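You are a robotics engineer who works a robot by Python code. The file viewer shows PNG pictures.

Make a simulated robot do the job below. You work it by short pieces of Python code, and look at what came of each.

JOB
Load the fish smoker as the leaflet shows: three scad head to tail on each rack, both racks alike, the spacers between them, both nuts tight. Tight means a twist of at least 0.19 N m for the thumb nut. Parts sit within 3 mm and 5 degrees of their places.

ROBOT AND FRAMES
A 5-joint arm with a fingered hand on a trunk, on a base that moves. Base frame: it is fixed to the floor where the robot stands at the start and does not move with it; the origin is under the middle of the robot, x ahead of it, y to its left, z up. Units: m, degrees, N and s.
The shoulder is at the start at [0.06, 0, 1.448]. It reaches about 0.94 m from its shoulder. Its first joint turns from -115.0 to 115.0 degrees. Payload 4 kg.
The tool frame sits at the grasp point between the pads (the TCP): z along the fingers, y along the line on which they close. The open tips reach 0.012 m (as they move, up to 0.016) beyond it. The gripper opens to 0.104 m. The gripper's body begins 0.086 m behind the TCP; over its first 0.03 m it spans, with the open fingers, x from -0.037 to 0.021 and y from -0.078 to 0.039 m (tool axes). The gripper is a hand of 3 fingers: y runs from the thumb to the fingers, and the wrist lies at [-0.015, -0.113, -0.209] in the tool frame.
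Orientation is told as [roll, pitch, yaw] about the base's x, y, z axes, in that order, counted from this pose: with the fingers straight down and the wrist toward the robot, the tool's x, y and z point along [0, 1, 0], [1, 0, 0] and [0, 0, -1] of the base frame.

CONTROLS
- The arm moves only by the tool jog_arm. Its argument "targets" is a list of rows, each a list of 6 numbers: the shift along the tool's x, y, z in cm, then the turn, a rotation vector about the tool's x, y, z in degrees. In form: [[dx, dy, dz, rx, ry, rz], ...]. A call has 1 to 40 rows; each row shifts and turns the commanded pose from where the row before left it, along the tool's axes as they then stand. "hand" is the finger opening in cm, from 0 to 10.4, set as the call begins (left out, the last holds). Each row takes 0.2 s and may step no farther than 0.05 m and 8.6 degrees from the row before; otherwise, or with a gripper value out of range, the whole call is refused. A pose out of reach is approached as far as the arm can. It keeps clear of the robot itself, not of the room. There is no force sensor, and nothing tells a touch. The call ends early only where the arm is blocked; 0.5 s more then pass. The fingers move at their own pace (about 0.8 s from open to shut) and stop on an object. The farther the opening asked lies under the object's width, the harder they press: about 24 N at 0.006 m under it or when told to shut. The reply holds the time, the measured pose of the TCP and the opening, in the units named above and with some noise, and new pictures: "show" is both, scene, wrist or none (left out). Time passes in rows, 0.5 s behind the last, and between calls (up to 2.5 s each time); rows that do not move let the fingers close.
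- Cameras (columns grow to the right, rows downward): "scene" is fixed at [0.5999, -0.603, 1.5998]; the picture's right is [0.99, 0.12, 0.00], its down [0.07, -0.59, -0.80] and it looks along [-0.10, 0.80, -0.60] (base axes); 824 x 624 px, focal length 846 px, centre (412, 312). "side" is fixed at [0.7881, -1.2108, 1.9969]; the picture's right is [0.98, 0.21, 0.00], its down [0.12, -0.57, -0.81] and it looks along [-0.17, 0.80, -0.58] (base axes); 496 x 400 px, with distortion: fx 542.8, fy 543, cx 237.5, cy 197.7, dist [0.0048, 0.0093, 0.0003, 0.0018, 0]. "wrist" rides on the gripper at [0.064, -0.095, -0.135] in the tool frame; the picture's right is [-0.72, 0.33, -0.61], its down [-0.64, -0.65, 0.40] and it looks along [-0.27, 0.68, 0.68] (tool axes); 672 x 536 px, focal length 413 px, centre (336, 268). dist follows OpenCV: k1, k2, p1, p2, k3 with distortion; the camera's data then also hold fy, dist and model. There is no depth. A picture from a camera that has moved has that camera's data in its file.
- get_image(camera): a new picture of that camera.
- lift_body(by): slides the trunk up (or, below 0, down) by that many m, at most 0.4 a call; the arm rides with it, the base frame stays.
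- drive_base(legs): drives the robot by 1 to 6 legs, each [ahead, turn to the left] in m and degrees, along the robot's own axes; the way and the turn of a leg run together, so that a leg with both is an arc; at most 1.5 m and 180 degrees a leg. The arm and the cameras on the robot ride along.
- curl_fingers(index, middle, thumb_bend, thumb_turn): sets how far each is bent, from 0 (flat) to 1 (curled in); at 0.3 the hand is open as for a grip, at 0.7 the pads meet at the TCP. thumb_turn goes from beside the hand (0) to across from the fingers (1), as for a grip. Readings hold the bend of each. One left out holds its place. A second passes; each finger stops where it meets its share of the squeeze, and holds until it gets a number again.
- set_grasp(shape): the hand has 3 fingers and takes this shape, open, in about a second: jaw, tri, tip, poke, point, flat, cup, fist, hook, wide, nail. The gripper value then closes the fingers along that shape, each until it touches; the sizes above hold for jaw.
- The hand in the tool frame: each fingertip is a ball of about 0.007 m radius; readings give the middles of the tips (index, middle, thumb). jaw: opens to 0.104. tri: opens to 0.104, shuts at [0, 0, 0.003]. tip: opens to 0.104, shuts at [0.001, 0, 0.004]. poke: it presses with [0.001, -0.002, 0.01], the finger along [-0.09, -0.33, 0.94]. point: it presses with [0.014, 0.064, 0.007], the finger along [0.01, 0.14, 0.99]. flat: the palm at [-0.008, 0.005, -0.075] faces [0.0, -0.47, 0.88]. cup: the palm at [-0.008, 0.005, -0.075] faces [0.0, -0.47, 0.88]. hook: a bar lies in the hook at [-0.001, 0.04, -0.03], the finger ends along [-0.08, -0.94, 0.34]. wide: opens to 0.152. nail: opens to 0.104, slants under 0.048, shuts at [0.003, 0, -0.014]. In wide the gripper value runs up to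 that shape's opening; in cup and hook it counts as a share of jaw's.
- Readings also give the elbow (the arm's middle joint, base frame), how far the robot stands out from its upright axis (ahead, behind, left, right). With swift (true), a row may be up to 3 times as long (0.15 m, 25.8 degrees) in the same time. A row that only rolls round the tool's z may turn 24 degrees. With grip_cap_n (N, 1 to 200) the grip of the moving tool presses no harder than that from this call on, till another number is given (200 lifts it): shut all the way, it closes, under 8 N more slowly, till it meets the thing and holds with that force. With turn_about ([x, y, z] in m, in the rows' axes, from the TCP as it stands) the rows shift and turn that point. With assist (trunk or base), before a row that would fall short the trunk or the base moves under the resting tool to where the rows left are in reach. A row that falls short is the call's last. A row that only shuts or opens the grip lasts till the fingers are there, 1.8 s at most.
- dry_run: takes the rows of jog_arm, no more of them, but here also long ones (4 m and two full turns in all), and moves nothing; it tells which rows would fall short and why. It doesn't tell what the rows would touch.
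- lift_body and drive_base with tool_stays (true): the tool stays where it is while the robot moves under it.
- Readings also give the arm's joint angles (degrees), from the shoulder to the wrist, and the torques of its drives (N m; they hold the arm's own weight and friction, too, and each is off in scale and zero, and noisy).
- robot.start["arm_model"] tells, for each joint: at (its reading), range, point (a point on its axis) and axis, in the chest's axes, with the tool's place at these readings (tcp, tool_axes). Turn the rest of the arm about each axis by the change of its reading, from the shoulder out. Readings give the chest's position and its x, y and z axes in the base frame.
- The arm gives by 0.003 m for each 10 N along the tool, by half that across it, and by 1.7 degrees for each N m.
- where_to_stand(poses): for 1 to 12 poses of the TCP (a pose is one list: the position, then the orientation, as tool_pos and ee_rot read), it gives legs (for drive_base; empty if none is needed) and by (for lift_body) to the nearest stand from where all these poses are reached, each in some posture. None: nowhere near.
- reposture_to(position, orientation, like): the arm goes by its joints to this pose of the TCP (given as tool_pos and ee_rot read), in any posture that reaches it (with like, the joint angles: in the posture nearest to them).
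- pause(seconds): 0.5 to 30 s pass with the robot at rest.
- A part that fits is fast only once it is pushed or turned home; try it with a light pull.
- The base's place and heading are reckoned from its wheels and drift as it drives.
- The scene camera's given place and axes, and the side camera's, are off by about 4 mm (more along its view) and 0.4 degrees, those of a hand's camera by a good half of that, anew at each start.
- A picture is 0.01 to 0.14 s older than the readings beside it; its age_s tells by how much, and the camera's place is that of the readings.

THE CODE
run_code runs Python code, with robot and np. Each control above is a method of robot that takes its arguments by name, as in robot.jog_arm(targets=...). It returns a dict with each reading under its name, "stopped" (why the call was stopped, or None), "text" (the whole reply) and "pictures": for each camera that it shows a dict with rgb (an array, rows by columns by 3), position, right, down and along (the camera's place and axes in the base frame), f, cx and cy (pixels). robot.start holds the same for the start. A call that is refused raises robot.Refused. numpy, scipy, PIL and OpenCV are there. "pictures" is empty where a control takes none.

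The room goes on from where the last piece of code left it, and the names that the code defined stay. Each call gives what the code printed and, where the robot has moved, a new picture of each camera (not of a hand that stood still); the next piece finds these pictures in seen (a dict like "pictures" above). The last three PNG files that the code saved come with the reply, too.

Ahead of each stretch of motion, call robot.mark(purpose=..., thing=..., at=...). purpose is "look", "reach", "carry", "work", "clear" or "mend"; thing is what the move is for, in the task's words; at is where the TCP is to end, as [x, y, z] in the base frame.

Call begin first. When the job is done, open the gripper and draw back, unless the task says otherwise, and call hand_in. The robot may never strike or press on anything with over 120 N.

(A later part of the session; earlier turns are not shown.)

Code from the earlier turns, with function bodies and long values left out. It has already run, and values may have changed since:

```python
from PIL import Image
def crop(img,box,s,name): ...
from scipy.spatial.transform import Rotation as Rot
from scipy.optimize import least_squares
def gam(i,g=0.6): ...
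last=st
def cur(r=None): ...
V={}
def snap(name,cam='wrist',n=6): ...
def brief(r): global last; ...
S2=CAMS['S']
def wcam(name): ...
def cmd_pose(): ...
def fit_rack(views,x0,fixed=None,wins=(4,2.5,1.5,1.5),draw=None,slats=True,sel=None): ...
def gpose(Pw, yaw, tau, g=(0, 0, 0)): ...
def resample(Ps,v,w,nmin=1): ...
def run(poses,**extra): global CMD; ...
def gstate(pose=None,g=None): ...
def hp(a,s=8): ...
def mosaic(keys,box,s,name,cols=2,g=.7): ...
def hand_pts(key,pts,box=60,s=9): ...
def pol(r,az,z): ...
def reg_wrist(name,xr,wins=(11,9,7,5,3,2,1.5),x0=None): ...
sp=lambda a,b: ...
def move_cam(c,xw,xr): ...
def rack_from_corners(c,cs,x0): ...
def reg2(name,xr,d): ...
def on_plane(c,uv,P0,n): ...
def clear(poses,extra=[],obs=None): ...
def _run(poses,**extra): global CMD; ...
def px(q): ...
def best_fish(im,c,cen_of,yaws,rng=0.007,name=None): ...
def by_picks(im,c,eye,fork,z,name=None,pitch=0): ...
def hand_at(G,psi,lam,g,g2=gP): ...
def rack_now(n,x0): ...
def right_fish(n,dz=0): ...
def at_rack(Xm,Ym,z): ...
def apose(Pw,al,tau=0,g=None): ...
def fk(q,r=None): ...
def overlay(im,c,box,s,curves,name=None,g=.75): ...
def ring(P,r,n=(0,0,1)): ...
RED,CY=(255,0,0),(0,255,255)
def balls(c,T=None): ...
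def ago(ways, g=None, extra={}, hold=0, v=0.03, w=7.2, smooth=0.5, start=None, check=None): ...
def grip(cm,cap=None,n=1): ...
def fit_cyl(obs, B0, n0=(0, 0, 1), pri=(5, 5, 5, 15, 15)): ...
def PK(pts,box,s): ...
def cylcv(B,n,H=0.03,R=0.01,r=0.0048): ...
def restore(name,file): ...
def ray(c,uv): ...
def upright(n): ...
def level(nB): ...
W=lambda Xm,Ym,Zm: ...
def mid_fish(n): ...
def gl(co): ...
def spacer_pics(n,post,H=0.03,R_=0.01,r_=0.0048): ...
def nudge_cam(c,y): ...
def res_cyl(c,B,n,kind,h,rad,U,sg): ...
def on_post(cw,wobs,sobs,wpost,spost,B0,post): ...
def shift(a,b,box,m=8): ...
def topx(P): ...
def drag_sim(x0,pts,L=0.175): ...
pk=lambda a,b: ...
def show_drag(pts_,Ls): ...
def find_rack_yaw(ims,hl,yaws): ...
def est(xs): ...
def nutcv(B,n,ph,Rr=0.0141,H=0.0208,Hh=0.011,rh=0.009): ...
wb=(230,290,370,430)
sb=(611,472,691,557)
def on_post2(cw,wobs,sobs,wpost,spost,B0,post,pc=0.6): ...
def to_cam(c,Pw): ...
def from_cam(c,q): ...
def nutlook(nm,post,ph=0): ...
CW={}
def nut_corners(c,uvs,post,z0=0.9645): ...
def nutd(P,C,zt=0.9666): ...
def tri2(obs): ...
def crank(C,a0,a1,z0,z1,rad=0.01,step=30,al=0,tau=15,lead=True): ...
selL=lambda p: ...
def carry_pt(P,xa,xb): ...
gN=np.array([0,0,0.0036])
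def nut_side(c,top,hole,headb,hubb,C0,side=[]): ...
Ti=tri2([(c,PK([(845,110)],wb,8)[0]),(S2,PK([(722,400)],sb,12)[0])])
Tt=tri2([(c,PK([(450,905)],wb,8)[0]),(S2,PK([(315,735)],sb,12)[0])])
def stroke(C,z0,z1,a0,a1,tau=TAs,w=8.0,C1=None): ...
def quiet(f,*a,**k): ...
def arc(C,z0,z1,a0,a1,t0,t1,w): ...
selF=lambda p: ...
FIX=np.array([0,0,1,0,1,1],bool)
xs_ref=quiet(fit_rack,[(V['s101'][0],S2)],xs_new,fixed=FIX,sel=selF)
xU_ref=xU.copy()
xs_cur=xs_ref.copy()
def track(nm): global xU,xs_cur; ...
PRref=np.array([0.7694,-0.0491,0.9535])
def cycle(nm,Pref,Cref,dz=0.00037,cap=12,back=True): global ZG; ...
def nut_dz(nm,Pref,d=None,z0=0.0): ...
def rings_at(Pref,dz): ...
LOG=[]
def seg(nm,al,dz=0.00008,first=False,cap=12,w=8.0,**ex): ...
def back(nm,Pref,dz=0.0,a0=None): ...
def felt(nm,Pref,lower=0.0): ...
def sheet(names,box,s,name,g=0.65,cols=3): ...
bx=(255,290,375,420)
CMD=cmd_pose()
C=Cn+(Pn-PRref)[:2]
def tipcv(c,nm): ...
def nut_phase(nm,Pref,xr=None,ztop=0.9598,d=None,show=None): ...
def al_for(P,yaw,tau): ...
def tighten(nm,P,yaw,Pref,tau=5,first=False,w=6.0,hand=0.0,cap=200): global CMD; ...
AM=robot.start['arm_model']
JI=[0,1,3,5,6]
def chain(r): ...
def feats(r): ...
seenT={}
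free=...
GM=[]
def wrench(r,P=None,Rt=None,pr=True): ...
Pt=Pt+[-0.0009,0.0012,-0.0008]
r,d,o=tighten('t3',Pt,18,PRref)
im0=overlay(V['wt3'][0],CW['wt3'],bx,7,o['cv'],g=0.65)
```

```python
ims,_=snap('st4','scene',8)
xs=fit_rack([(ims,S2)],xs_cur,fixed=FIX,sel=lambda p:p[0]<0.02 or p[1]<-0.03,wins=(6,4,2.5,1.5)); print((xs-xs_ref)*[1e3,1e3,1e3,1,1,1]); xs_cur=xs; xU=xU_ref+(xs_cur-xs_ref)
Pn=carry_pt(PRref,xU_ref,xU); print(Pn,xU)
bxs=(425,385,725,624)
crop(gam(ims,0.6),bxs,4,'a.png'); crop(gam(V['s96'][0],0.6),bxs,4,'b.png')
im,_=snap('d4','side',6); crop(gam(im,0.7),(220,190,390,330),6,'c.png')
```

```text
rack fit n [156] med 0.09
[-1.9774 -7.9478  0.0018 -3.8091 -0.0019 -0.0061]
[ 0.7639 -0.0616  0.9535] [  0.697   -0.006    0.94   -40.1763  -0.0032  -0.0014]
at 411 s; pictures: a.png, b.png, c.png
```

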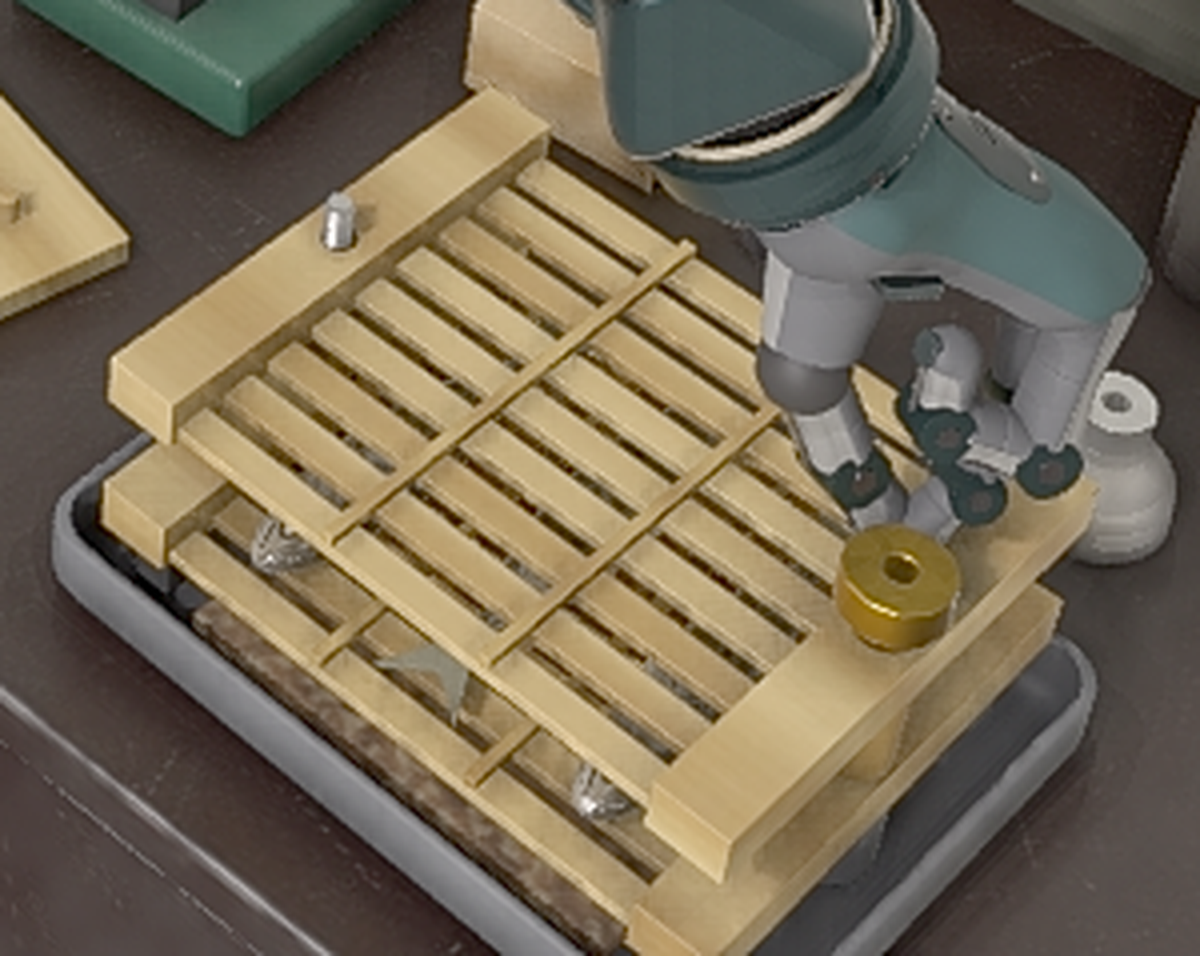

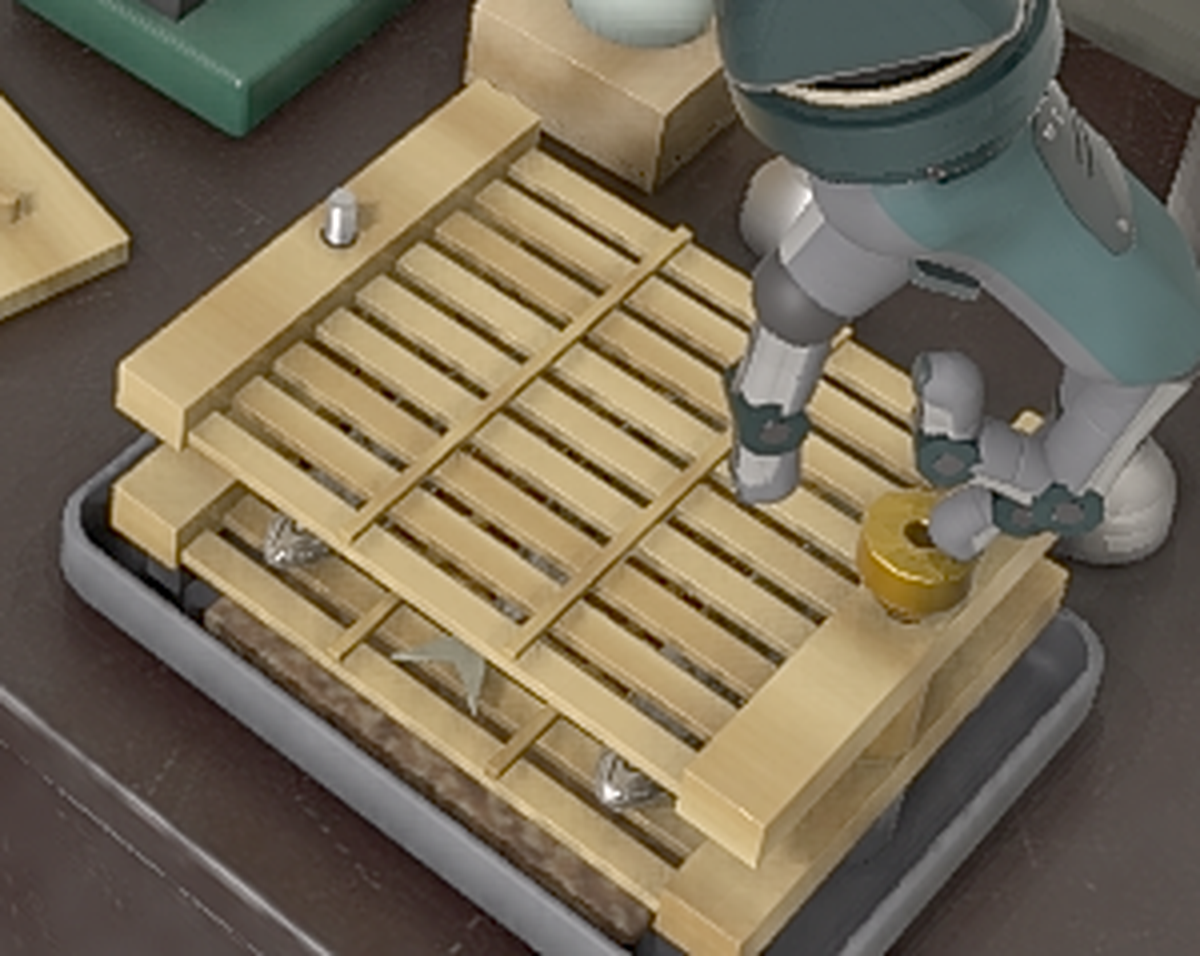

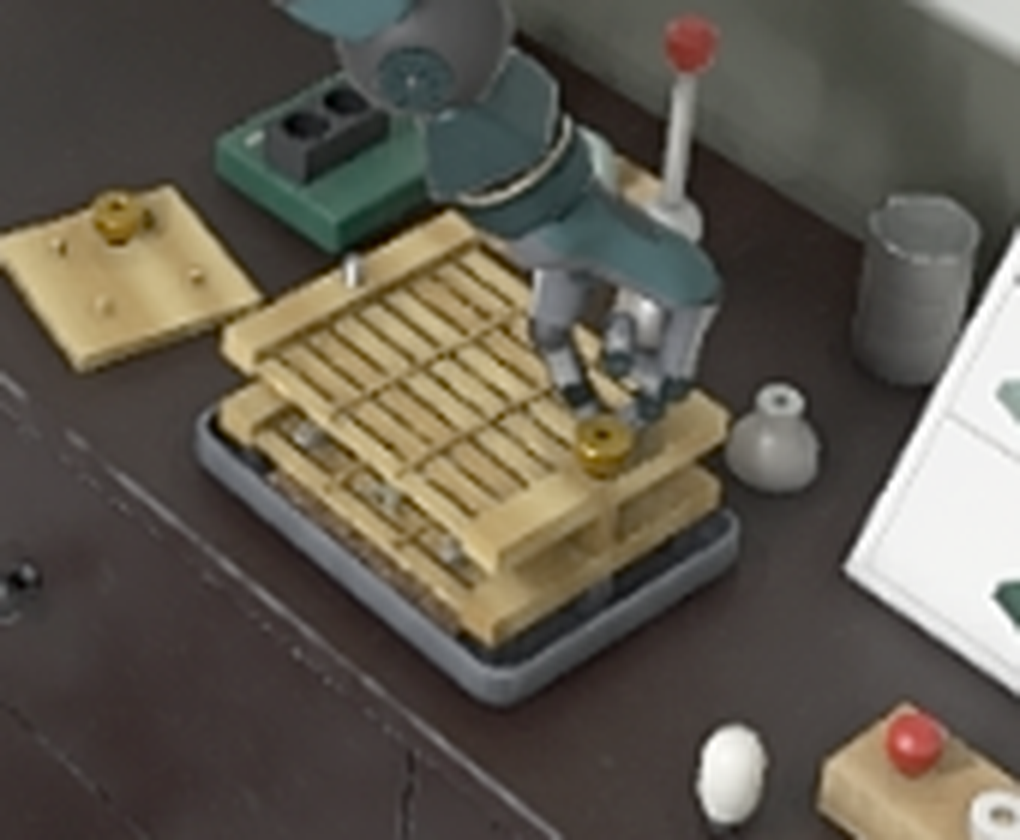

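```python
g3=np.array([-0.0025,0.0009,0.0036]); OFF=np.array([0.0013,-0.0016,-0.0028])
CMD=cmd_pose(); s=gstate(CMD,g3); P3=np.r_[Pn[:2],0.9543]-OFF; print(s,P3)
robot.mark(purpose='mend',thing='take the right thumb nut with three fingers',at=list(map(float,apose(P3,-12,3,g3)[0])))
r=ago([[s[0]-0.001,s[1]+0.002,s[2]+0.018,-11,4],[P3[0],P3[1]+0.002,P3[2]+0.026,-12,3]],g=g3,v=0.015)
r=robot.set_grasp(shape='tri'); brief(r)
r=grip(4.2,200)
```

```text
[  0.7653  -0.0502   0.9549  18.0011   5.0075 -10.6336] [ 0.7626 -0.06    0.9571]
t 412.4 stopped None pos [0.7608, -0.0563, 0.9867] rot [-12.1, 2.7, 18.2] q [13.9, 36.6, 0.0, 101.9, 0.0, 5.6, -20.7] tq [0.7, -13.06, -0.27, -7.76, 0.04, -0.51, -0.01]
  bend [0.68, 0.94, 0.7, 1.0] xhd [[1.5, 4.7, 7.8], [-8.6, 25.9, -41.2], [1.1, -4.0, -1.0]]
  gstate [  0.7625  -0.0591   0.9837  18.2      2.7    -12.1   ] want [  0.7626  -0.058    0.9831  18.3094   3.     -12.    ] w 0.0012
t 413.3 stopped None pos [0.7609, -0.0561, 0.9865] rot [-12.0, 2.8, 18.3] q [13.9, 36.6, 0.0, 101.9, 0.0, 5.6, -20.7] tq [0.32, -13.6, -0.44, -7.32, 0.06, -0.62, 0.02]
  bend [0.32, 0.36, 0.32, 0.97] xhd [[7.1, 42.1, 36.1], [-8.4, 38.3, 33.6], [-0.3, -46.2, -30.8]]
t 415.2 stopped None pos [0.7609, -0.0562, 0.9865] rot [-12.0, 2.9, 18.3] q [13.9, 36.6, 0.0, 101.9, 0.0, 5.6, -20.7] tq [0.31, -13.45, -0.64, -7.25, 0.1, -0.63, -0.03]
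  bend [0.54, 0.54, 0.53, 1.0] xhd [[9.1, 19.7, 19.9], [-9.1, 20.9, 20.5], [0.4, -25.6, -15.3]]
  width 0.0425 [[9.1, 27.7, 4.0], [-9.1, 29.0, 3.8], [0.4, -29.6, 3.2]]
at 415 s; pictures: scene, wrist, side
```

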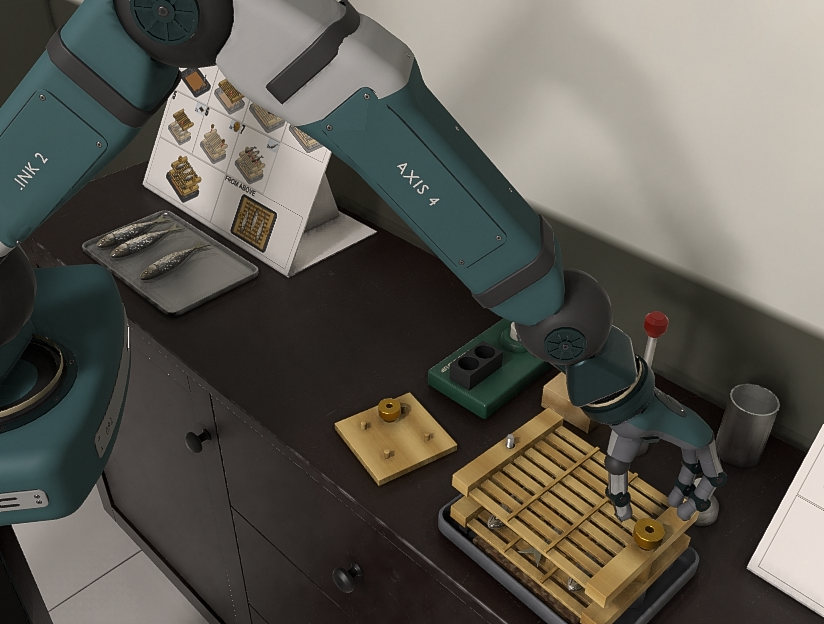

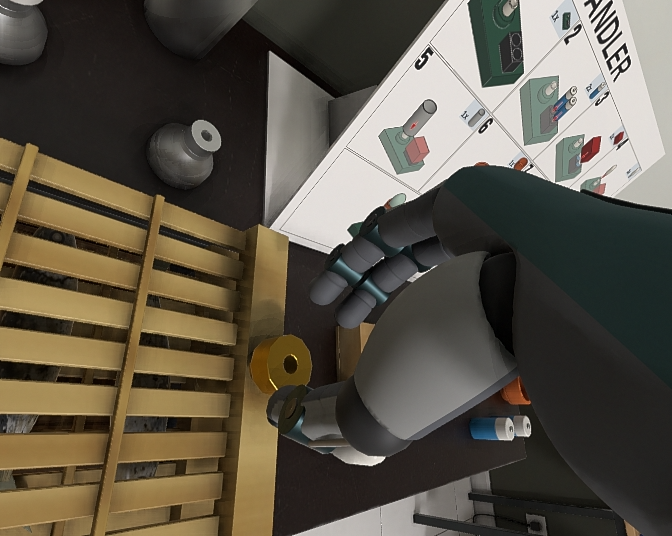

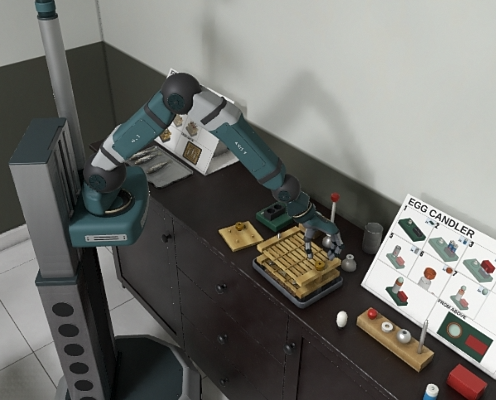

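```python
g3=np.array([0,0.001,0.0036]); gN_tip=gN.copy()
d=track('t5'); Pn=carry_pt(PRref,xU_ref,xU); P3=np.r_[Pn[:2],0.9543]-OFF; print(d,P3)
r=ago([[*P3[:2],P3[2]+0.012,-12,3],[*P3,-12,3]],g=g3,v=0.012,extra=dict(hand=3.7))
print(r['fingertips']); d=track('t6'); snap('wt6'); o=nut_phase('wt6',PRref); print(d,{k:v for k,v in o.items() if k!='cv'}); wrench(r)
c=CW['wt6']; c0=V['wt6'][1]; p,R=cur()
# tool frame as the hand camera sees it
def tool_in(c,nm,pts):
    c0=wcam(nm); p,R=V[nm][2]; return [from_cam(c,to_cam(c0,p+R@np.array(t))) for t in pts]
Tw=tool_in(c,'wt6',r['fingertips']); print(np.round(Tw,4), (tool_in(c,'wt6',[g3])[0]-np.r_[Pn[:2],0.9543])*1000)
print('w98 check',np.round((np.array(tool_in(CW['w98'],'w98',V['w98'][3]['fingertips']))[[0,2]]-[Ti,Tt])*1000@V['w98'][2][1],1))
overlay(V['wt6'][0],c,wb,8,o['cv']+[(ring(t,0.007,c['along']),CY) for t in Tw],'a.png',g=0.6); sb=(605,485,695,565); overlay(V['st6'][0],S2,sb,11,o['cv']+[(ring(t,0.007,S2['along']),CY) for t in Tw],'b.png')
```

```text
[ -2.24 -10.    -4.5 ] [ 0.7616 -0.0629  0.9571]
t 416.3 stopped None pos [0.7614, -0.0623, 0.9596] rot [-12.0, 2.9, 17.7] q [14.5, 39.6, 0.0, 101.9, 0.0, 2.7, -20.8] tq [-0.12, -14.23, -0.56, -7.09, 0.0, -0.6, -0.04]
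  bend [0.55, 0.56, 0.56, 1.0] xhd [[8.6, 17.2, 18.5], [-8.8, 18.0, 18.0], [-1.2, -23.3, -13.7]]
  gstate [  0.7624  -0.0628   0.956   17.7      2.9    -12.    ] want [  0.7616  -0.0629   0.9571  17.673    3.     -12.    ] w 0.0339
[[0.0086, 0.0249, 0.0044], [-0.0088, 0.0252, 0.0036], [-0.0012, -0.0269, 0.0031]]
[-2.28 -9.99 -4.46] {'ph': np.float64(3.0), 'off': [0.1, 0.2, 0.0], 'sc': np.float64(9.38), 'mid': [-0.3, -0.1, -0.5]}
  F [-0.7  0.7  0.9] M [ 0.01 -0.03  0.09] cw twist -0.09 +- 0.07 e [-0.52 -0.49  0.17 -0.   -0.04]
[[ 0.7832 -0.0471  0.9504]
 [ 0.7887 -0.063   0.9549]
 [ 0.7368 -0.0714  0.9564]] [ 0.0638  2.3821 -0.098 ]
w98 check [[ 0.2 -2.9  0.1]
 [-0.9 -1.3 -1.7]]
at 416 s; pictures: scene, wrist, side, a.png, b.png
```

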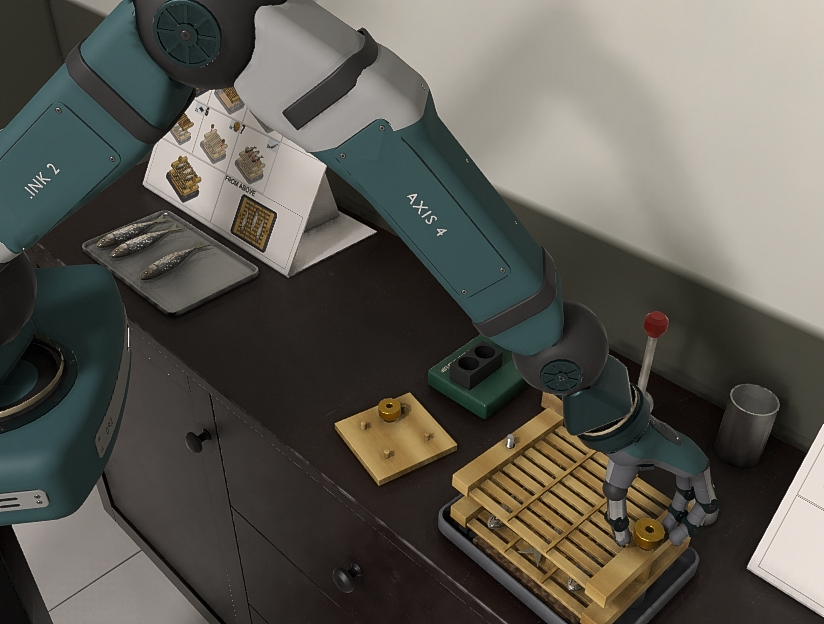

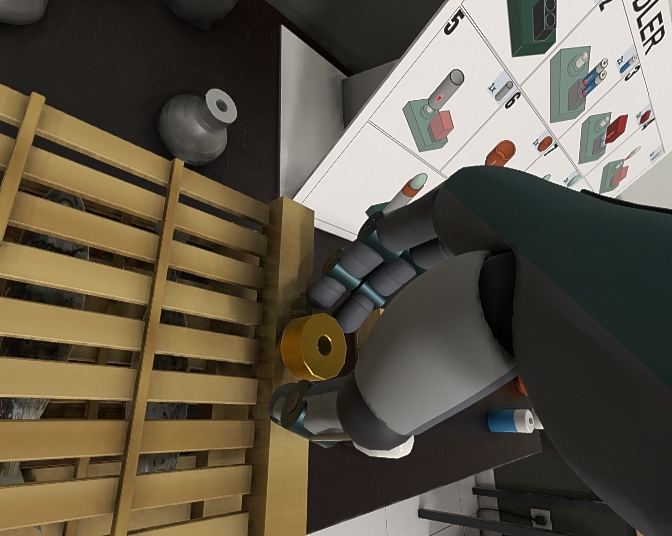

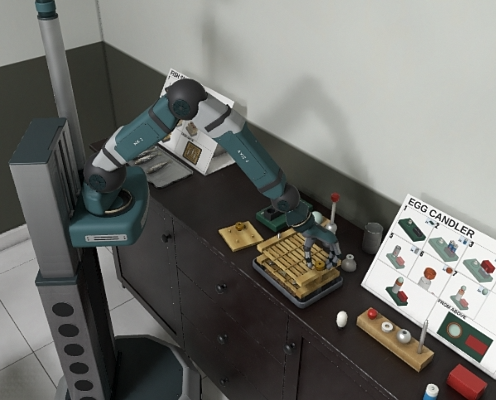

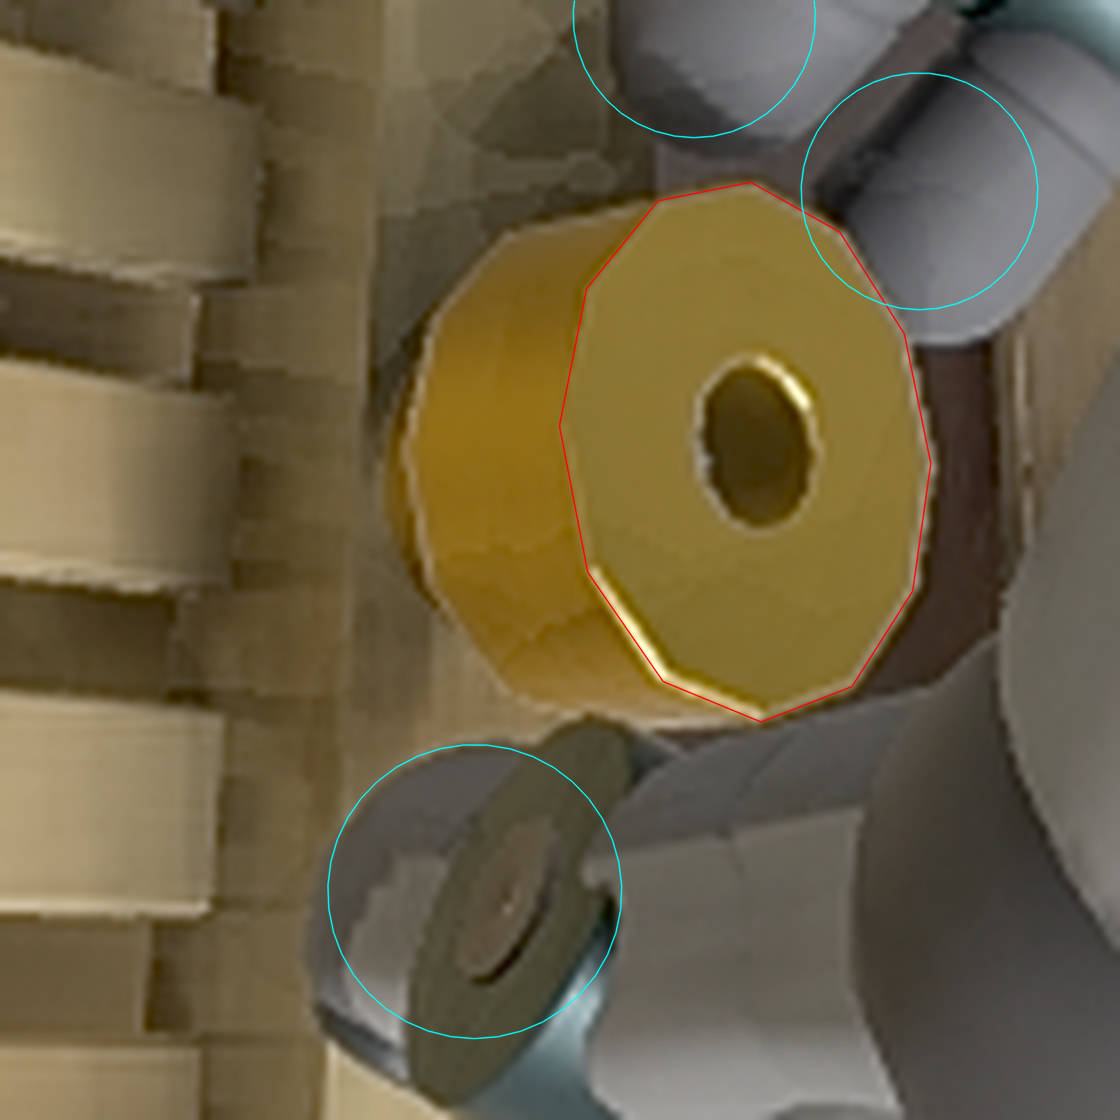

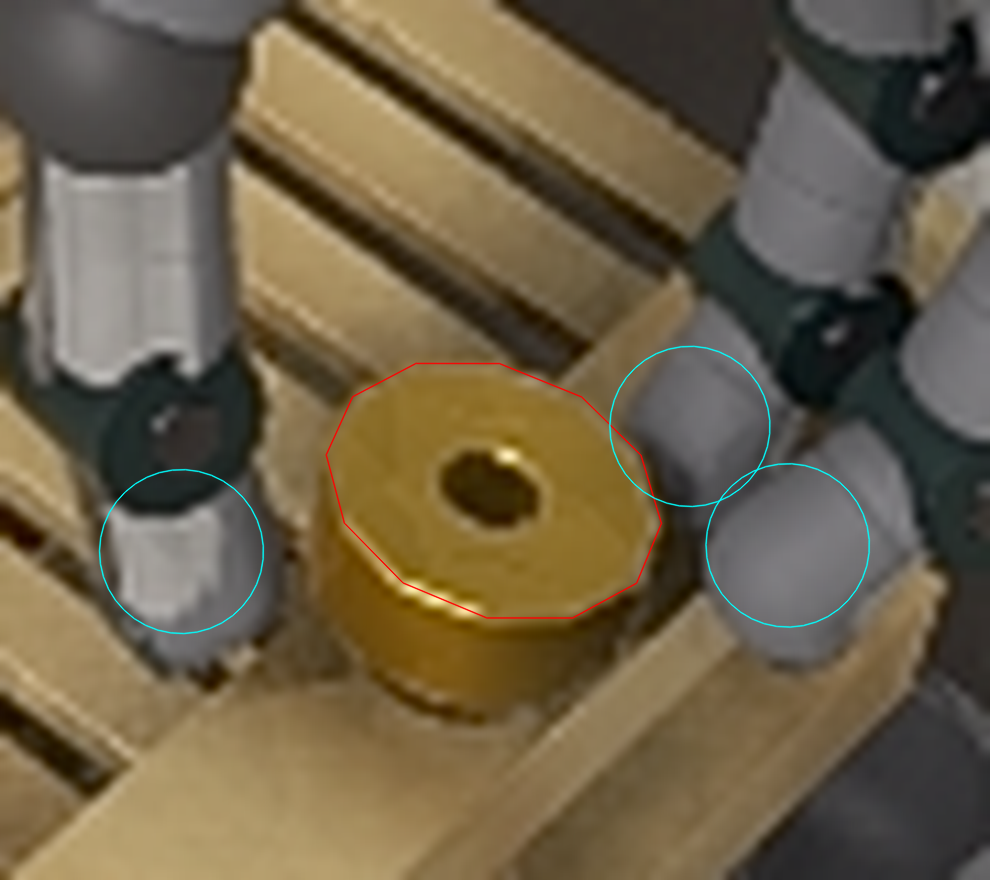

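```python
gN=g3
Pt=P3+[0,0,0.0007]
robot.mark(purpose='work',thing='tighten the right thumb nut',at=list(map(float,apose(Pt,10,3,gN)[0])))
quiet(run,[apose(Pt,-12,3,gN)])
r=grip(0,200); wrench(r)
d=track('t7'); snap('wt7',n=4); o=nut_phase('wt7',PRref); print(d,{k:v for k,v in o.items() if k!='cv'}); im0=overlay(V['wt7'][0],CW['wt7'],bx,5,o['cv'],g=0.65)
r,d,o=tighten('t8',Pt-[0,0,0.0007],8,PRref,tau=3,w=4); wrench(r); print(r['fingertips'])
Image.fromarray(np.hstack([im0,overlay(V['wt8'][0],CW['wt8'],bx,5,o['cv'],g=0.65)])).save('a.png')
```

```text
t 418.1 stopped None pos [0.761, -0.0636, 0.9598] rot [-12.0, 2.9, 17.5] q [14.6, 39.5, 0.0, 102.0, 0.0, 2.5, -20.8] tq [-0.08, -13.83, -0.67, -7.14, 0.06, -0.42, -0.04]
  bend [0.62, 0.63, 0.62, 1.0] xhd [[9.8, 10.9, 13.5], [-7.8, 11.2, 13.5], [1.4, -15.4, -7.8]]
  width 0.0185 [[9.8, 16.8, 4.2], [-7.8, 17.1, 4.0], [1.4, -17.0, 3.1]]
  F [-1.   0.6  0.7] M [-0.01  0.02  0.08] cw twist -0.08 +- 0.07 e [-0.48 -0.1   0.12  0.18 -0.04]
[-2.33 -9.99 -4.4 ] {'ph': np.float64(3.6), 'off': [0.3, 0.1, -0.2], 'sc': np.float64(5.36), 'mid': [-0.7, -0.5, -0.0]}
t8 t 419.3 None al -5.3 yaw 8.1 drift [0.2 0.  0.5] read-P [ 0.7  0.4 -0.7] tq [-0.7, -14.07, -6.94, -0.63, 0.11] tips [[9.3, 15.2, 4.2], [-2.4, -17.8, 3.2]] smoker [-2.32 -9.97 -4.41] 
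     phase 0.8 off [0.3, 0.1, -0.2] mid [-0.5, 0.9, -0.5] sc 5.28
  F [-0.4  1.9  0.1] M [ 0.01 -0.06 -0.04] cw twist 0.04 +- 0.06 e [-1.1  -0.21  0.39 -0.03  0.11]
[[0.0093, 0.0152, 0.0042], [-0.0078, 0.0171, 0.004], [-0.0024, -0.0178, 0.0032]]
at 419 s; pictures: scene, wrist, side, a.png
```

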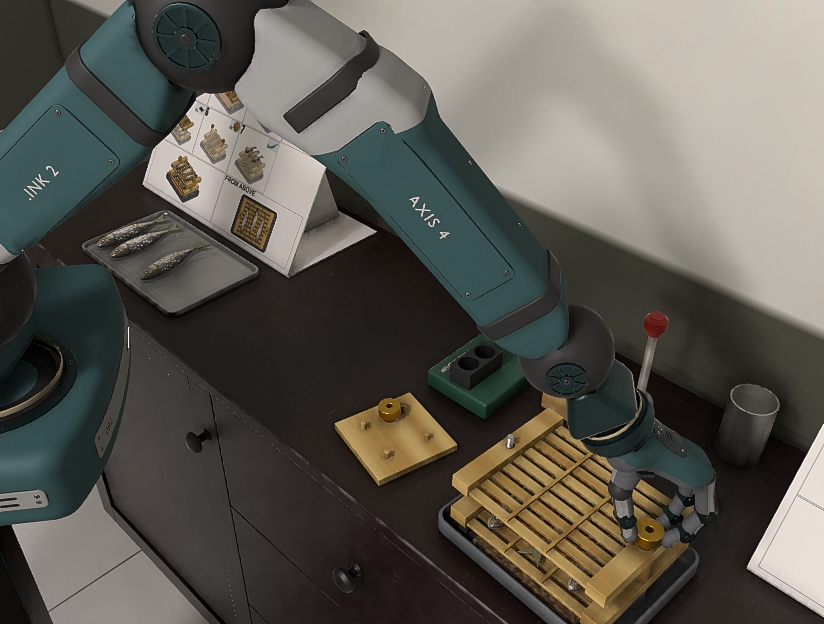

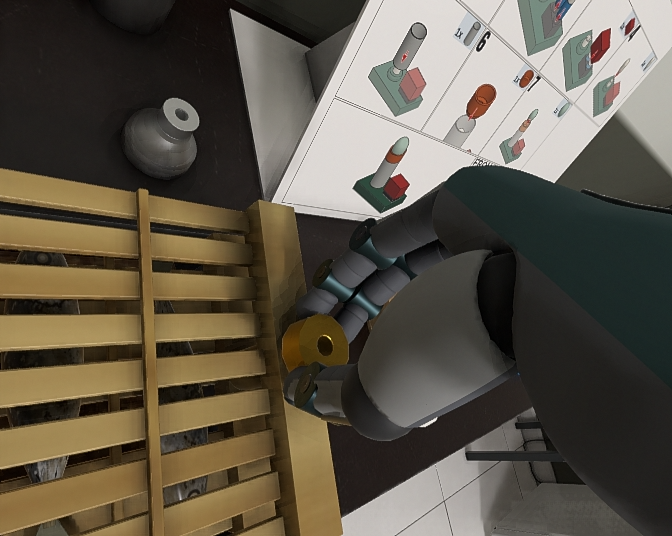

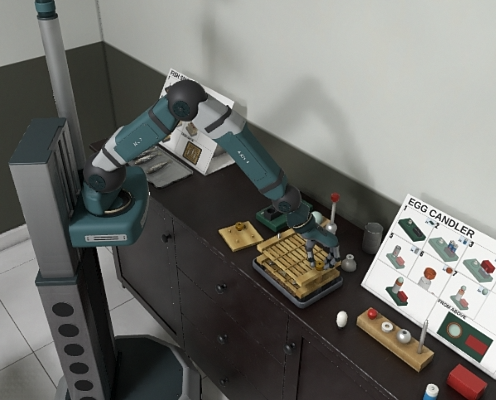

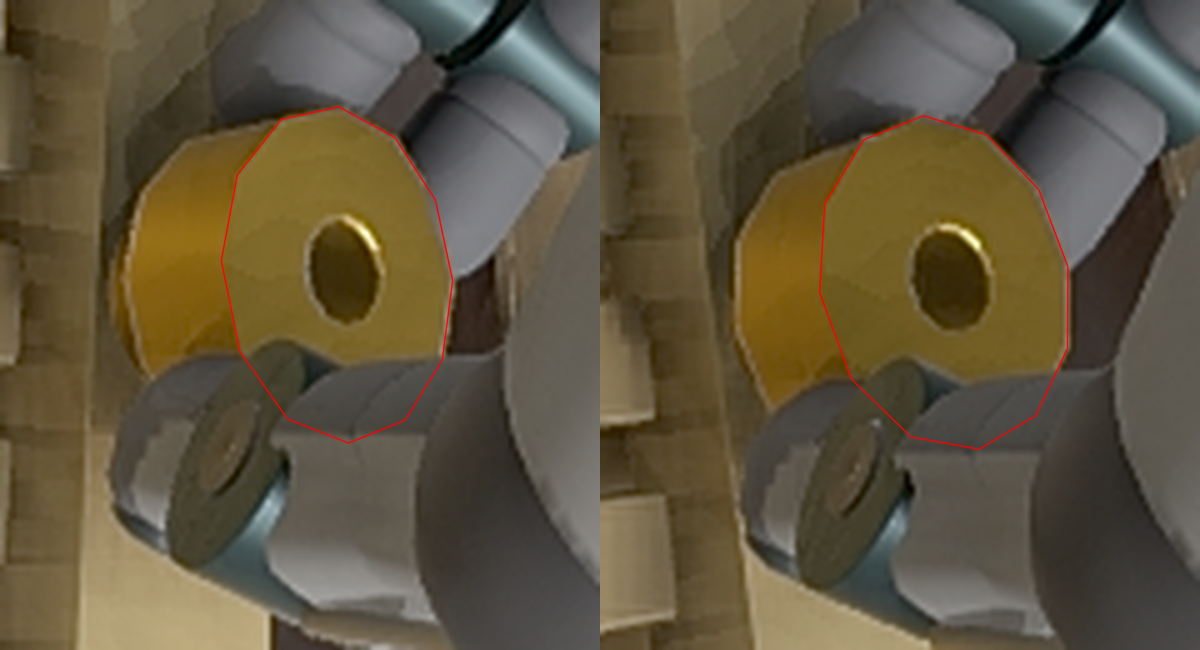

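```python
r,d,o=tighten('t9',Pt-[0,0,0.0012],-2,PRref,tau=3,w=4); wrench(r); print(r['fingertips'],r['bend'])
Image.fromarray(np.hstack([im0,overlay(V['wt9'][0],CW['wt9'],bx,5,o['cv'],g=0.65)])).save('a.png')
```

```text
t9 t 421.2 None al 1.2 yaw -1.7 drift [-0.3  0.3  0.4] read-P [ 0.5 -0.5  0.1] tq [1.15, -15.32, -9.38, -1.1, 0.14] tips [[9.3, 15.2, 4.2], [0.6, -17.8, 3.0]] smoker [-2.16 -9.76 -4.57] 
     phase 26.0 off [-0.2, 0.5, 0.4] mid [-0.1, 0.1, -0.6] sc 5.33
  F [ 1.9 -0.9  2.1] M [ 0.    0.08 -0.16] cw twist 0.16 +- 0.06 e [ 0.75 -1.43 -2.02 -0.49  0.15]
[[0.0093, 0.0152, 0.0042], [-0.0073, 0.0161, 0.0036], [0.0006, -0.0178, 0.003]] [0.63, 0.63, 0.62, 1.0]
at 421 s; pictures: scene, wrist, side, a.png
```

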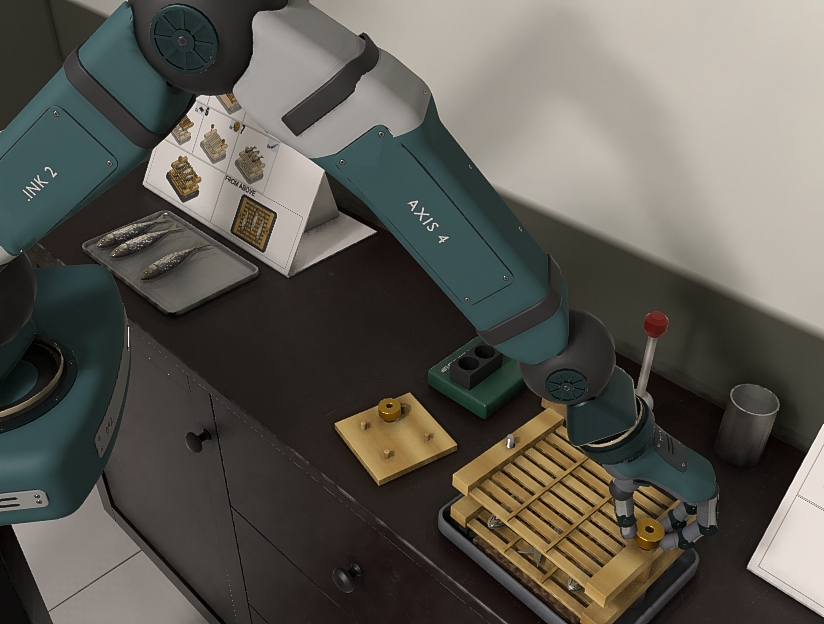

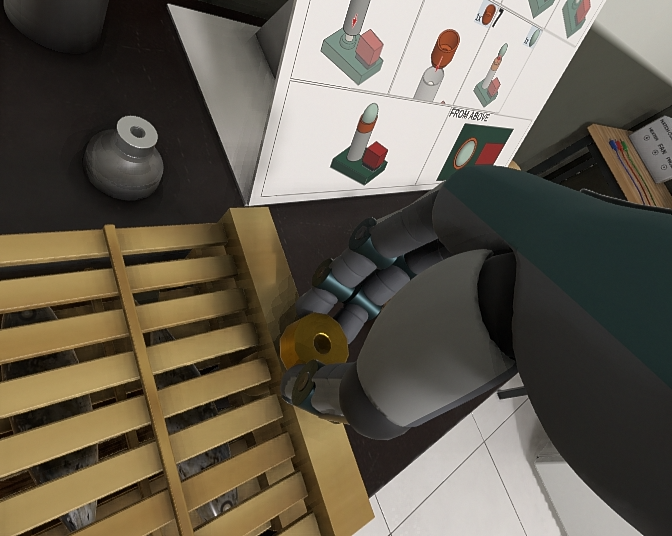

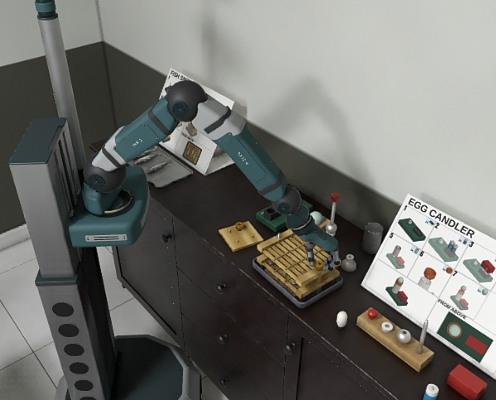

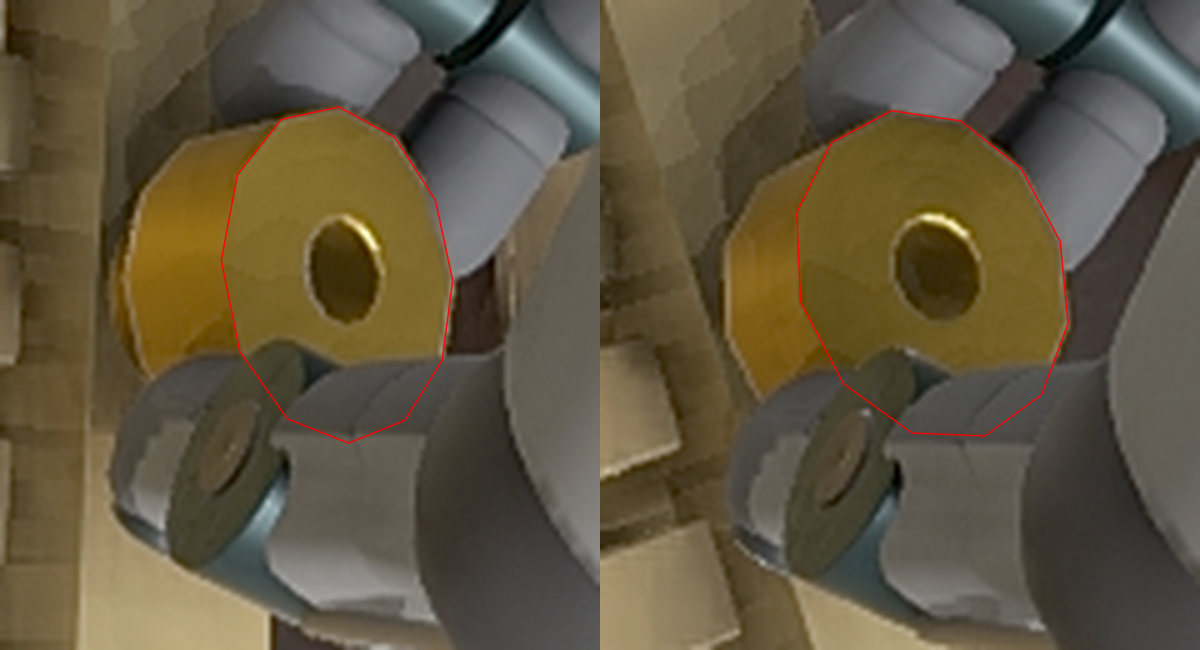

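```python
r,d,o=tighten('t10',Pt-[0.0003,0,0.0022],-12,PRref,tau=3,w=4); wrench(r); print(r['fingertips'],r['bend'])
Image.fromarray(np.hstack([overlay(V['wt9'][0],CW['wt9'],bx,5,[],g=0.65),overlay(V['wt10'][0],CW['wt10'],bx,5,o['cv'],g=0.65)])).save('a.png')
```

```text
t10 t 422.4 None al 7.8 yaw -11.9 drift [ 0.3 -0.5  1.1] read-P [ 1.  -0.2  0.8] tq [-0.88, -13.92, -8.72, -1.06, 0.25] tips [[9.0, 15.9, 3.5], [0.6, -17.9, 2.8]] smoker [-2.19 -9.75 -4.57] 
     phase 12.3 off [0.3, -0.0, -0.2] mid [0.1, 0.7, -0.4] sc 4.74
  F [ 2.8  2.4 -0.5] M [ 0.01  0.07 -0.16] cw twist 0.16 +- 0.06 e [-1.28 -0.13 -1.47 -0.41  0.26]
[[0.009, 0.0159, 0.0035], [-0.0073, 0.0161, 0.0036], [0.0006, -0.0179, 0.0028]] [0.63, 0.64, 0.62, 1.0]
at 422 s; pictures: scene, wrist, side, a.png
```

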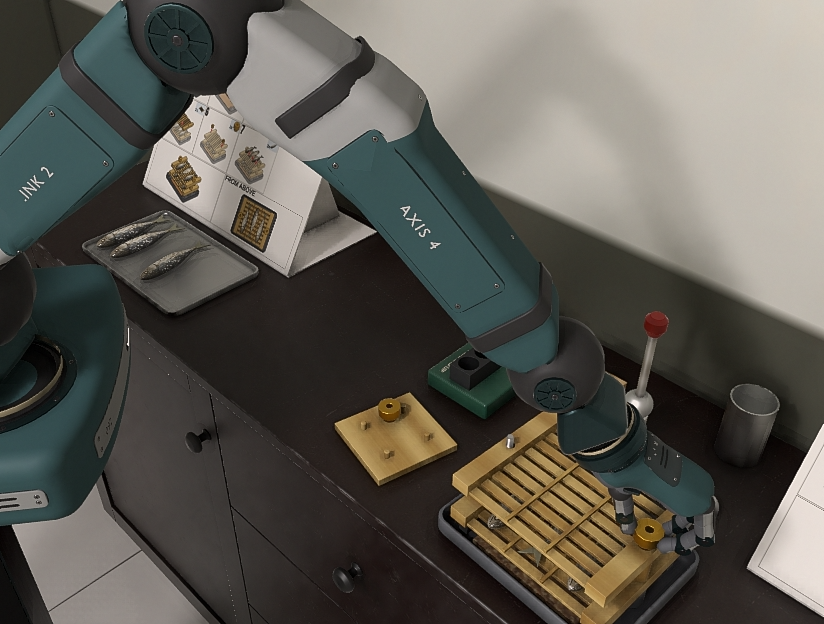

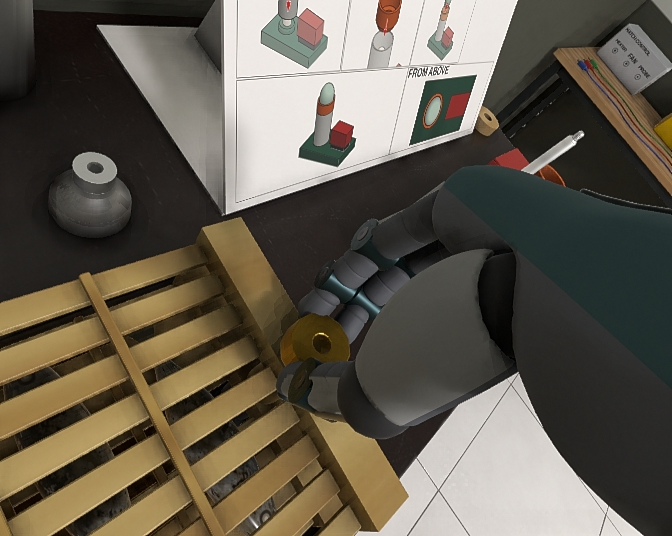

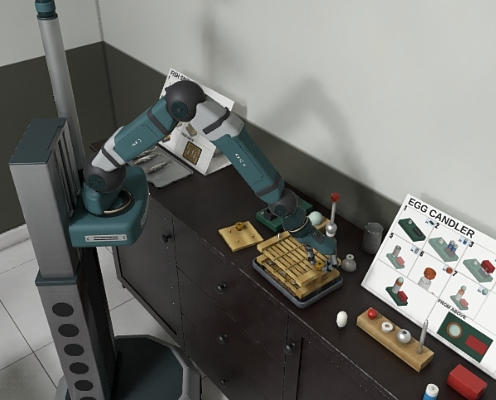

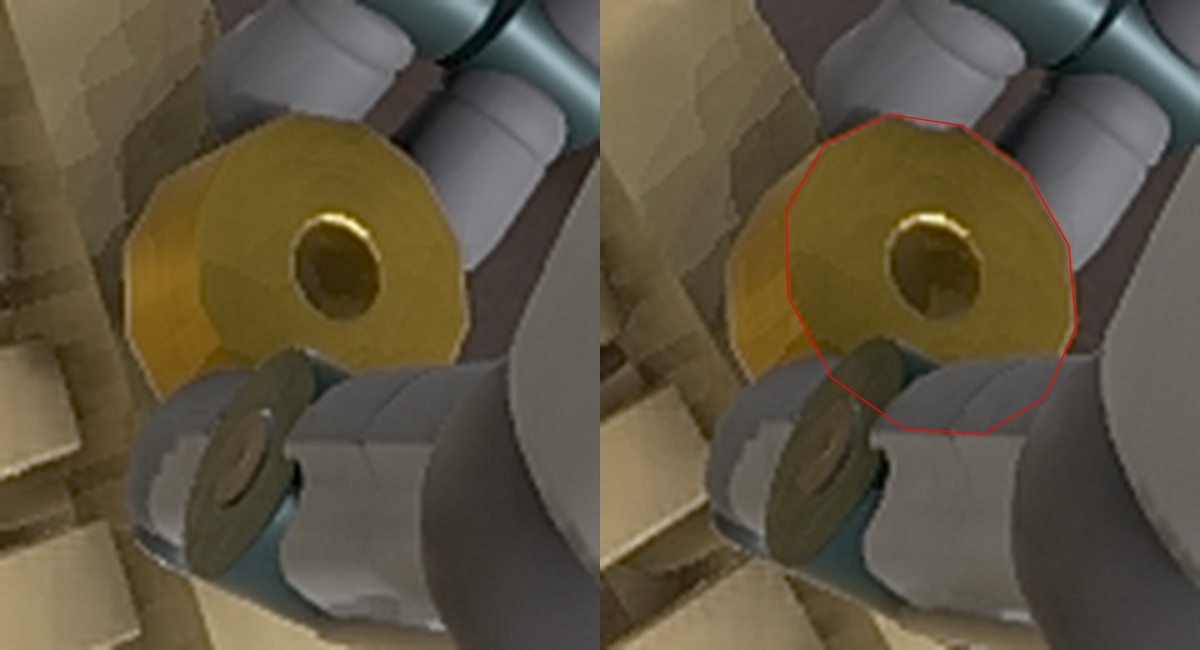

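```python
r,d,o=tighten('t11',Pt-[0.0006,0.0002,0.003],-24,PRref,tau=3,w=4); wrench(r); print(r['fingertips'],r['bend'])
Image.fromarray(np.hstack([overlay(V['wt10'][0],CW['wt10'],bx,5,[],g=0.65),overlay(V['wt11'][0],CW['wt11'],bx,5,o['cv'],g=0.65)])).save('a.png')
```

```text
t11 t 423.9 None al 16.8 yaw -23.6 drift [0.5 0.3 0.5] read-P [ 0.9 -0.2  1.6] tq [0.86, -12.97, -6.44, -0.29, 0.12] tips [[9.0, 15.9, 3.5], [0.6, -17.9, 2.8]] smoker [-2.19 -9.73 -4.57] 
     phase 4.8 off [0.5, -0.3, -0.5] mid [-0.1, 0.7, -0.1] sc 4.6
  F [-1.5 -0.4 -0.2] M [ 0.02  0.05 -0.23] cw twist 0.23 +- 0.07 e [0.46 0.57 0.56 0.42 0.14]
[[0.009, 0.0159, 0.0035], [-0.0073, 0.0161, 0.0036], [0.0006, -0.0179, 0.0028]] [0.63, 0.64, 0.62, 1.0]
at 424 s; pictures: scene, wrist, side, a.png
```

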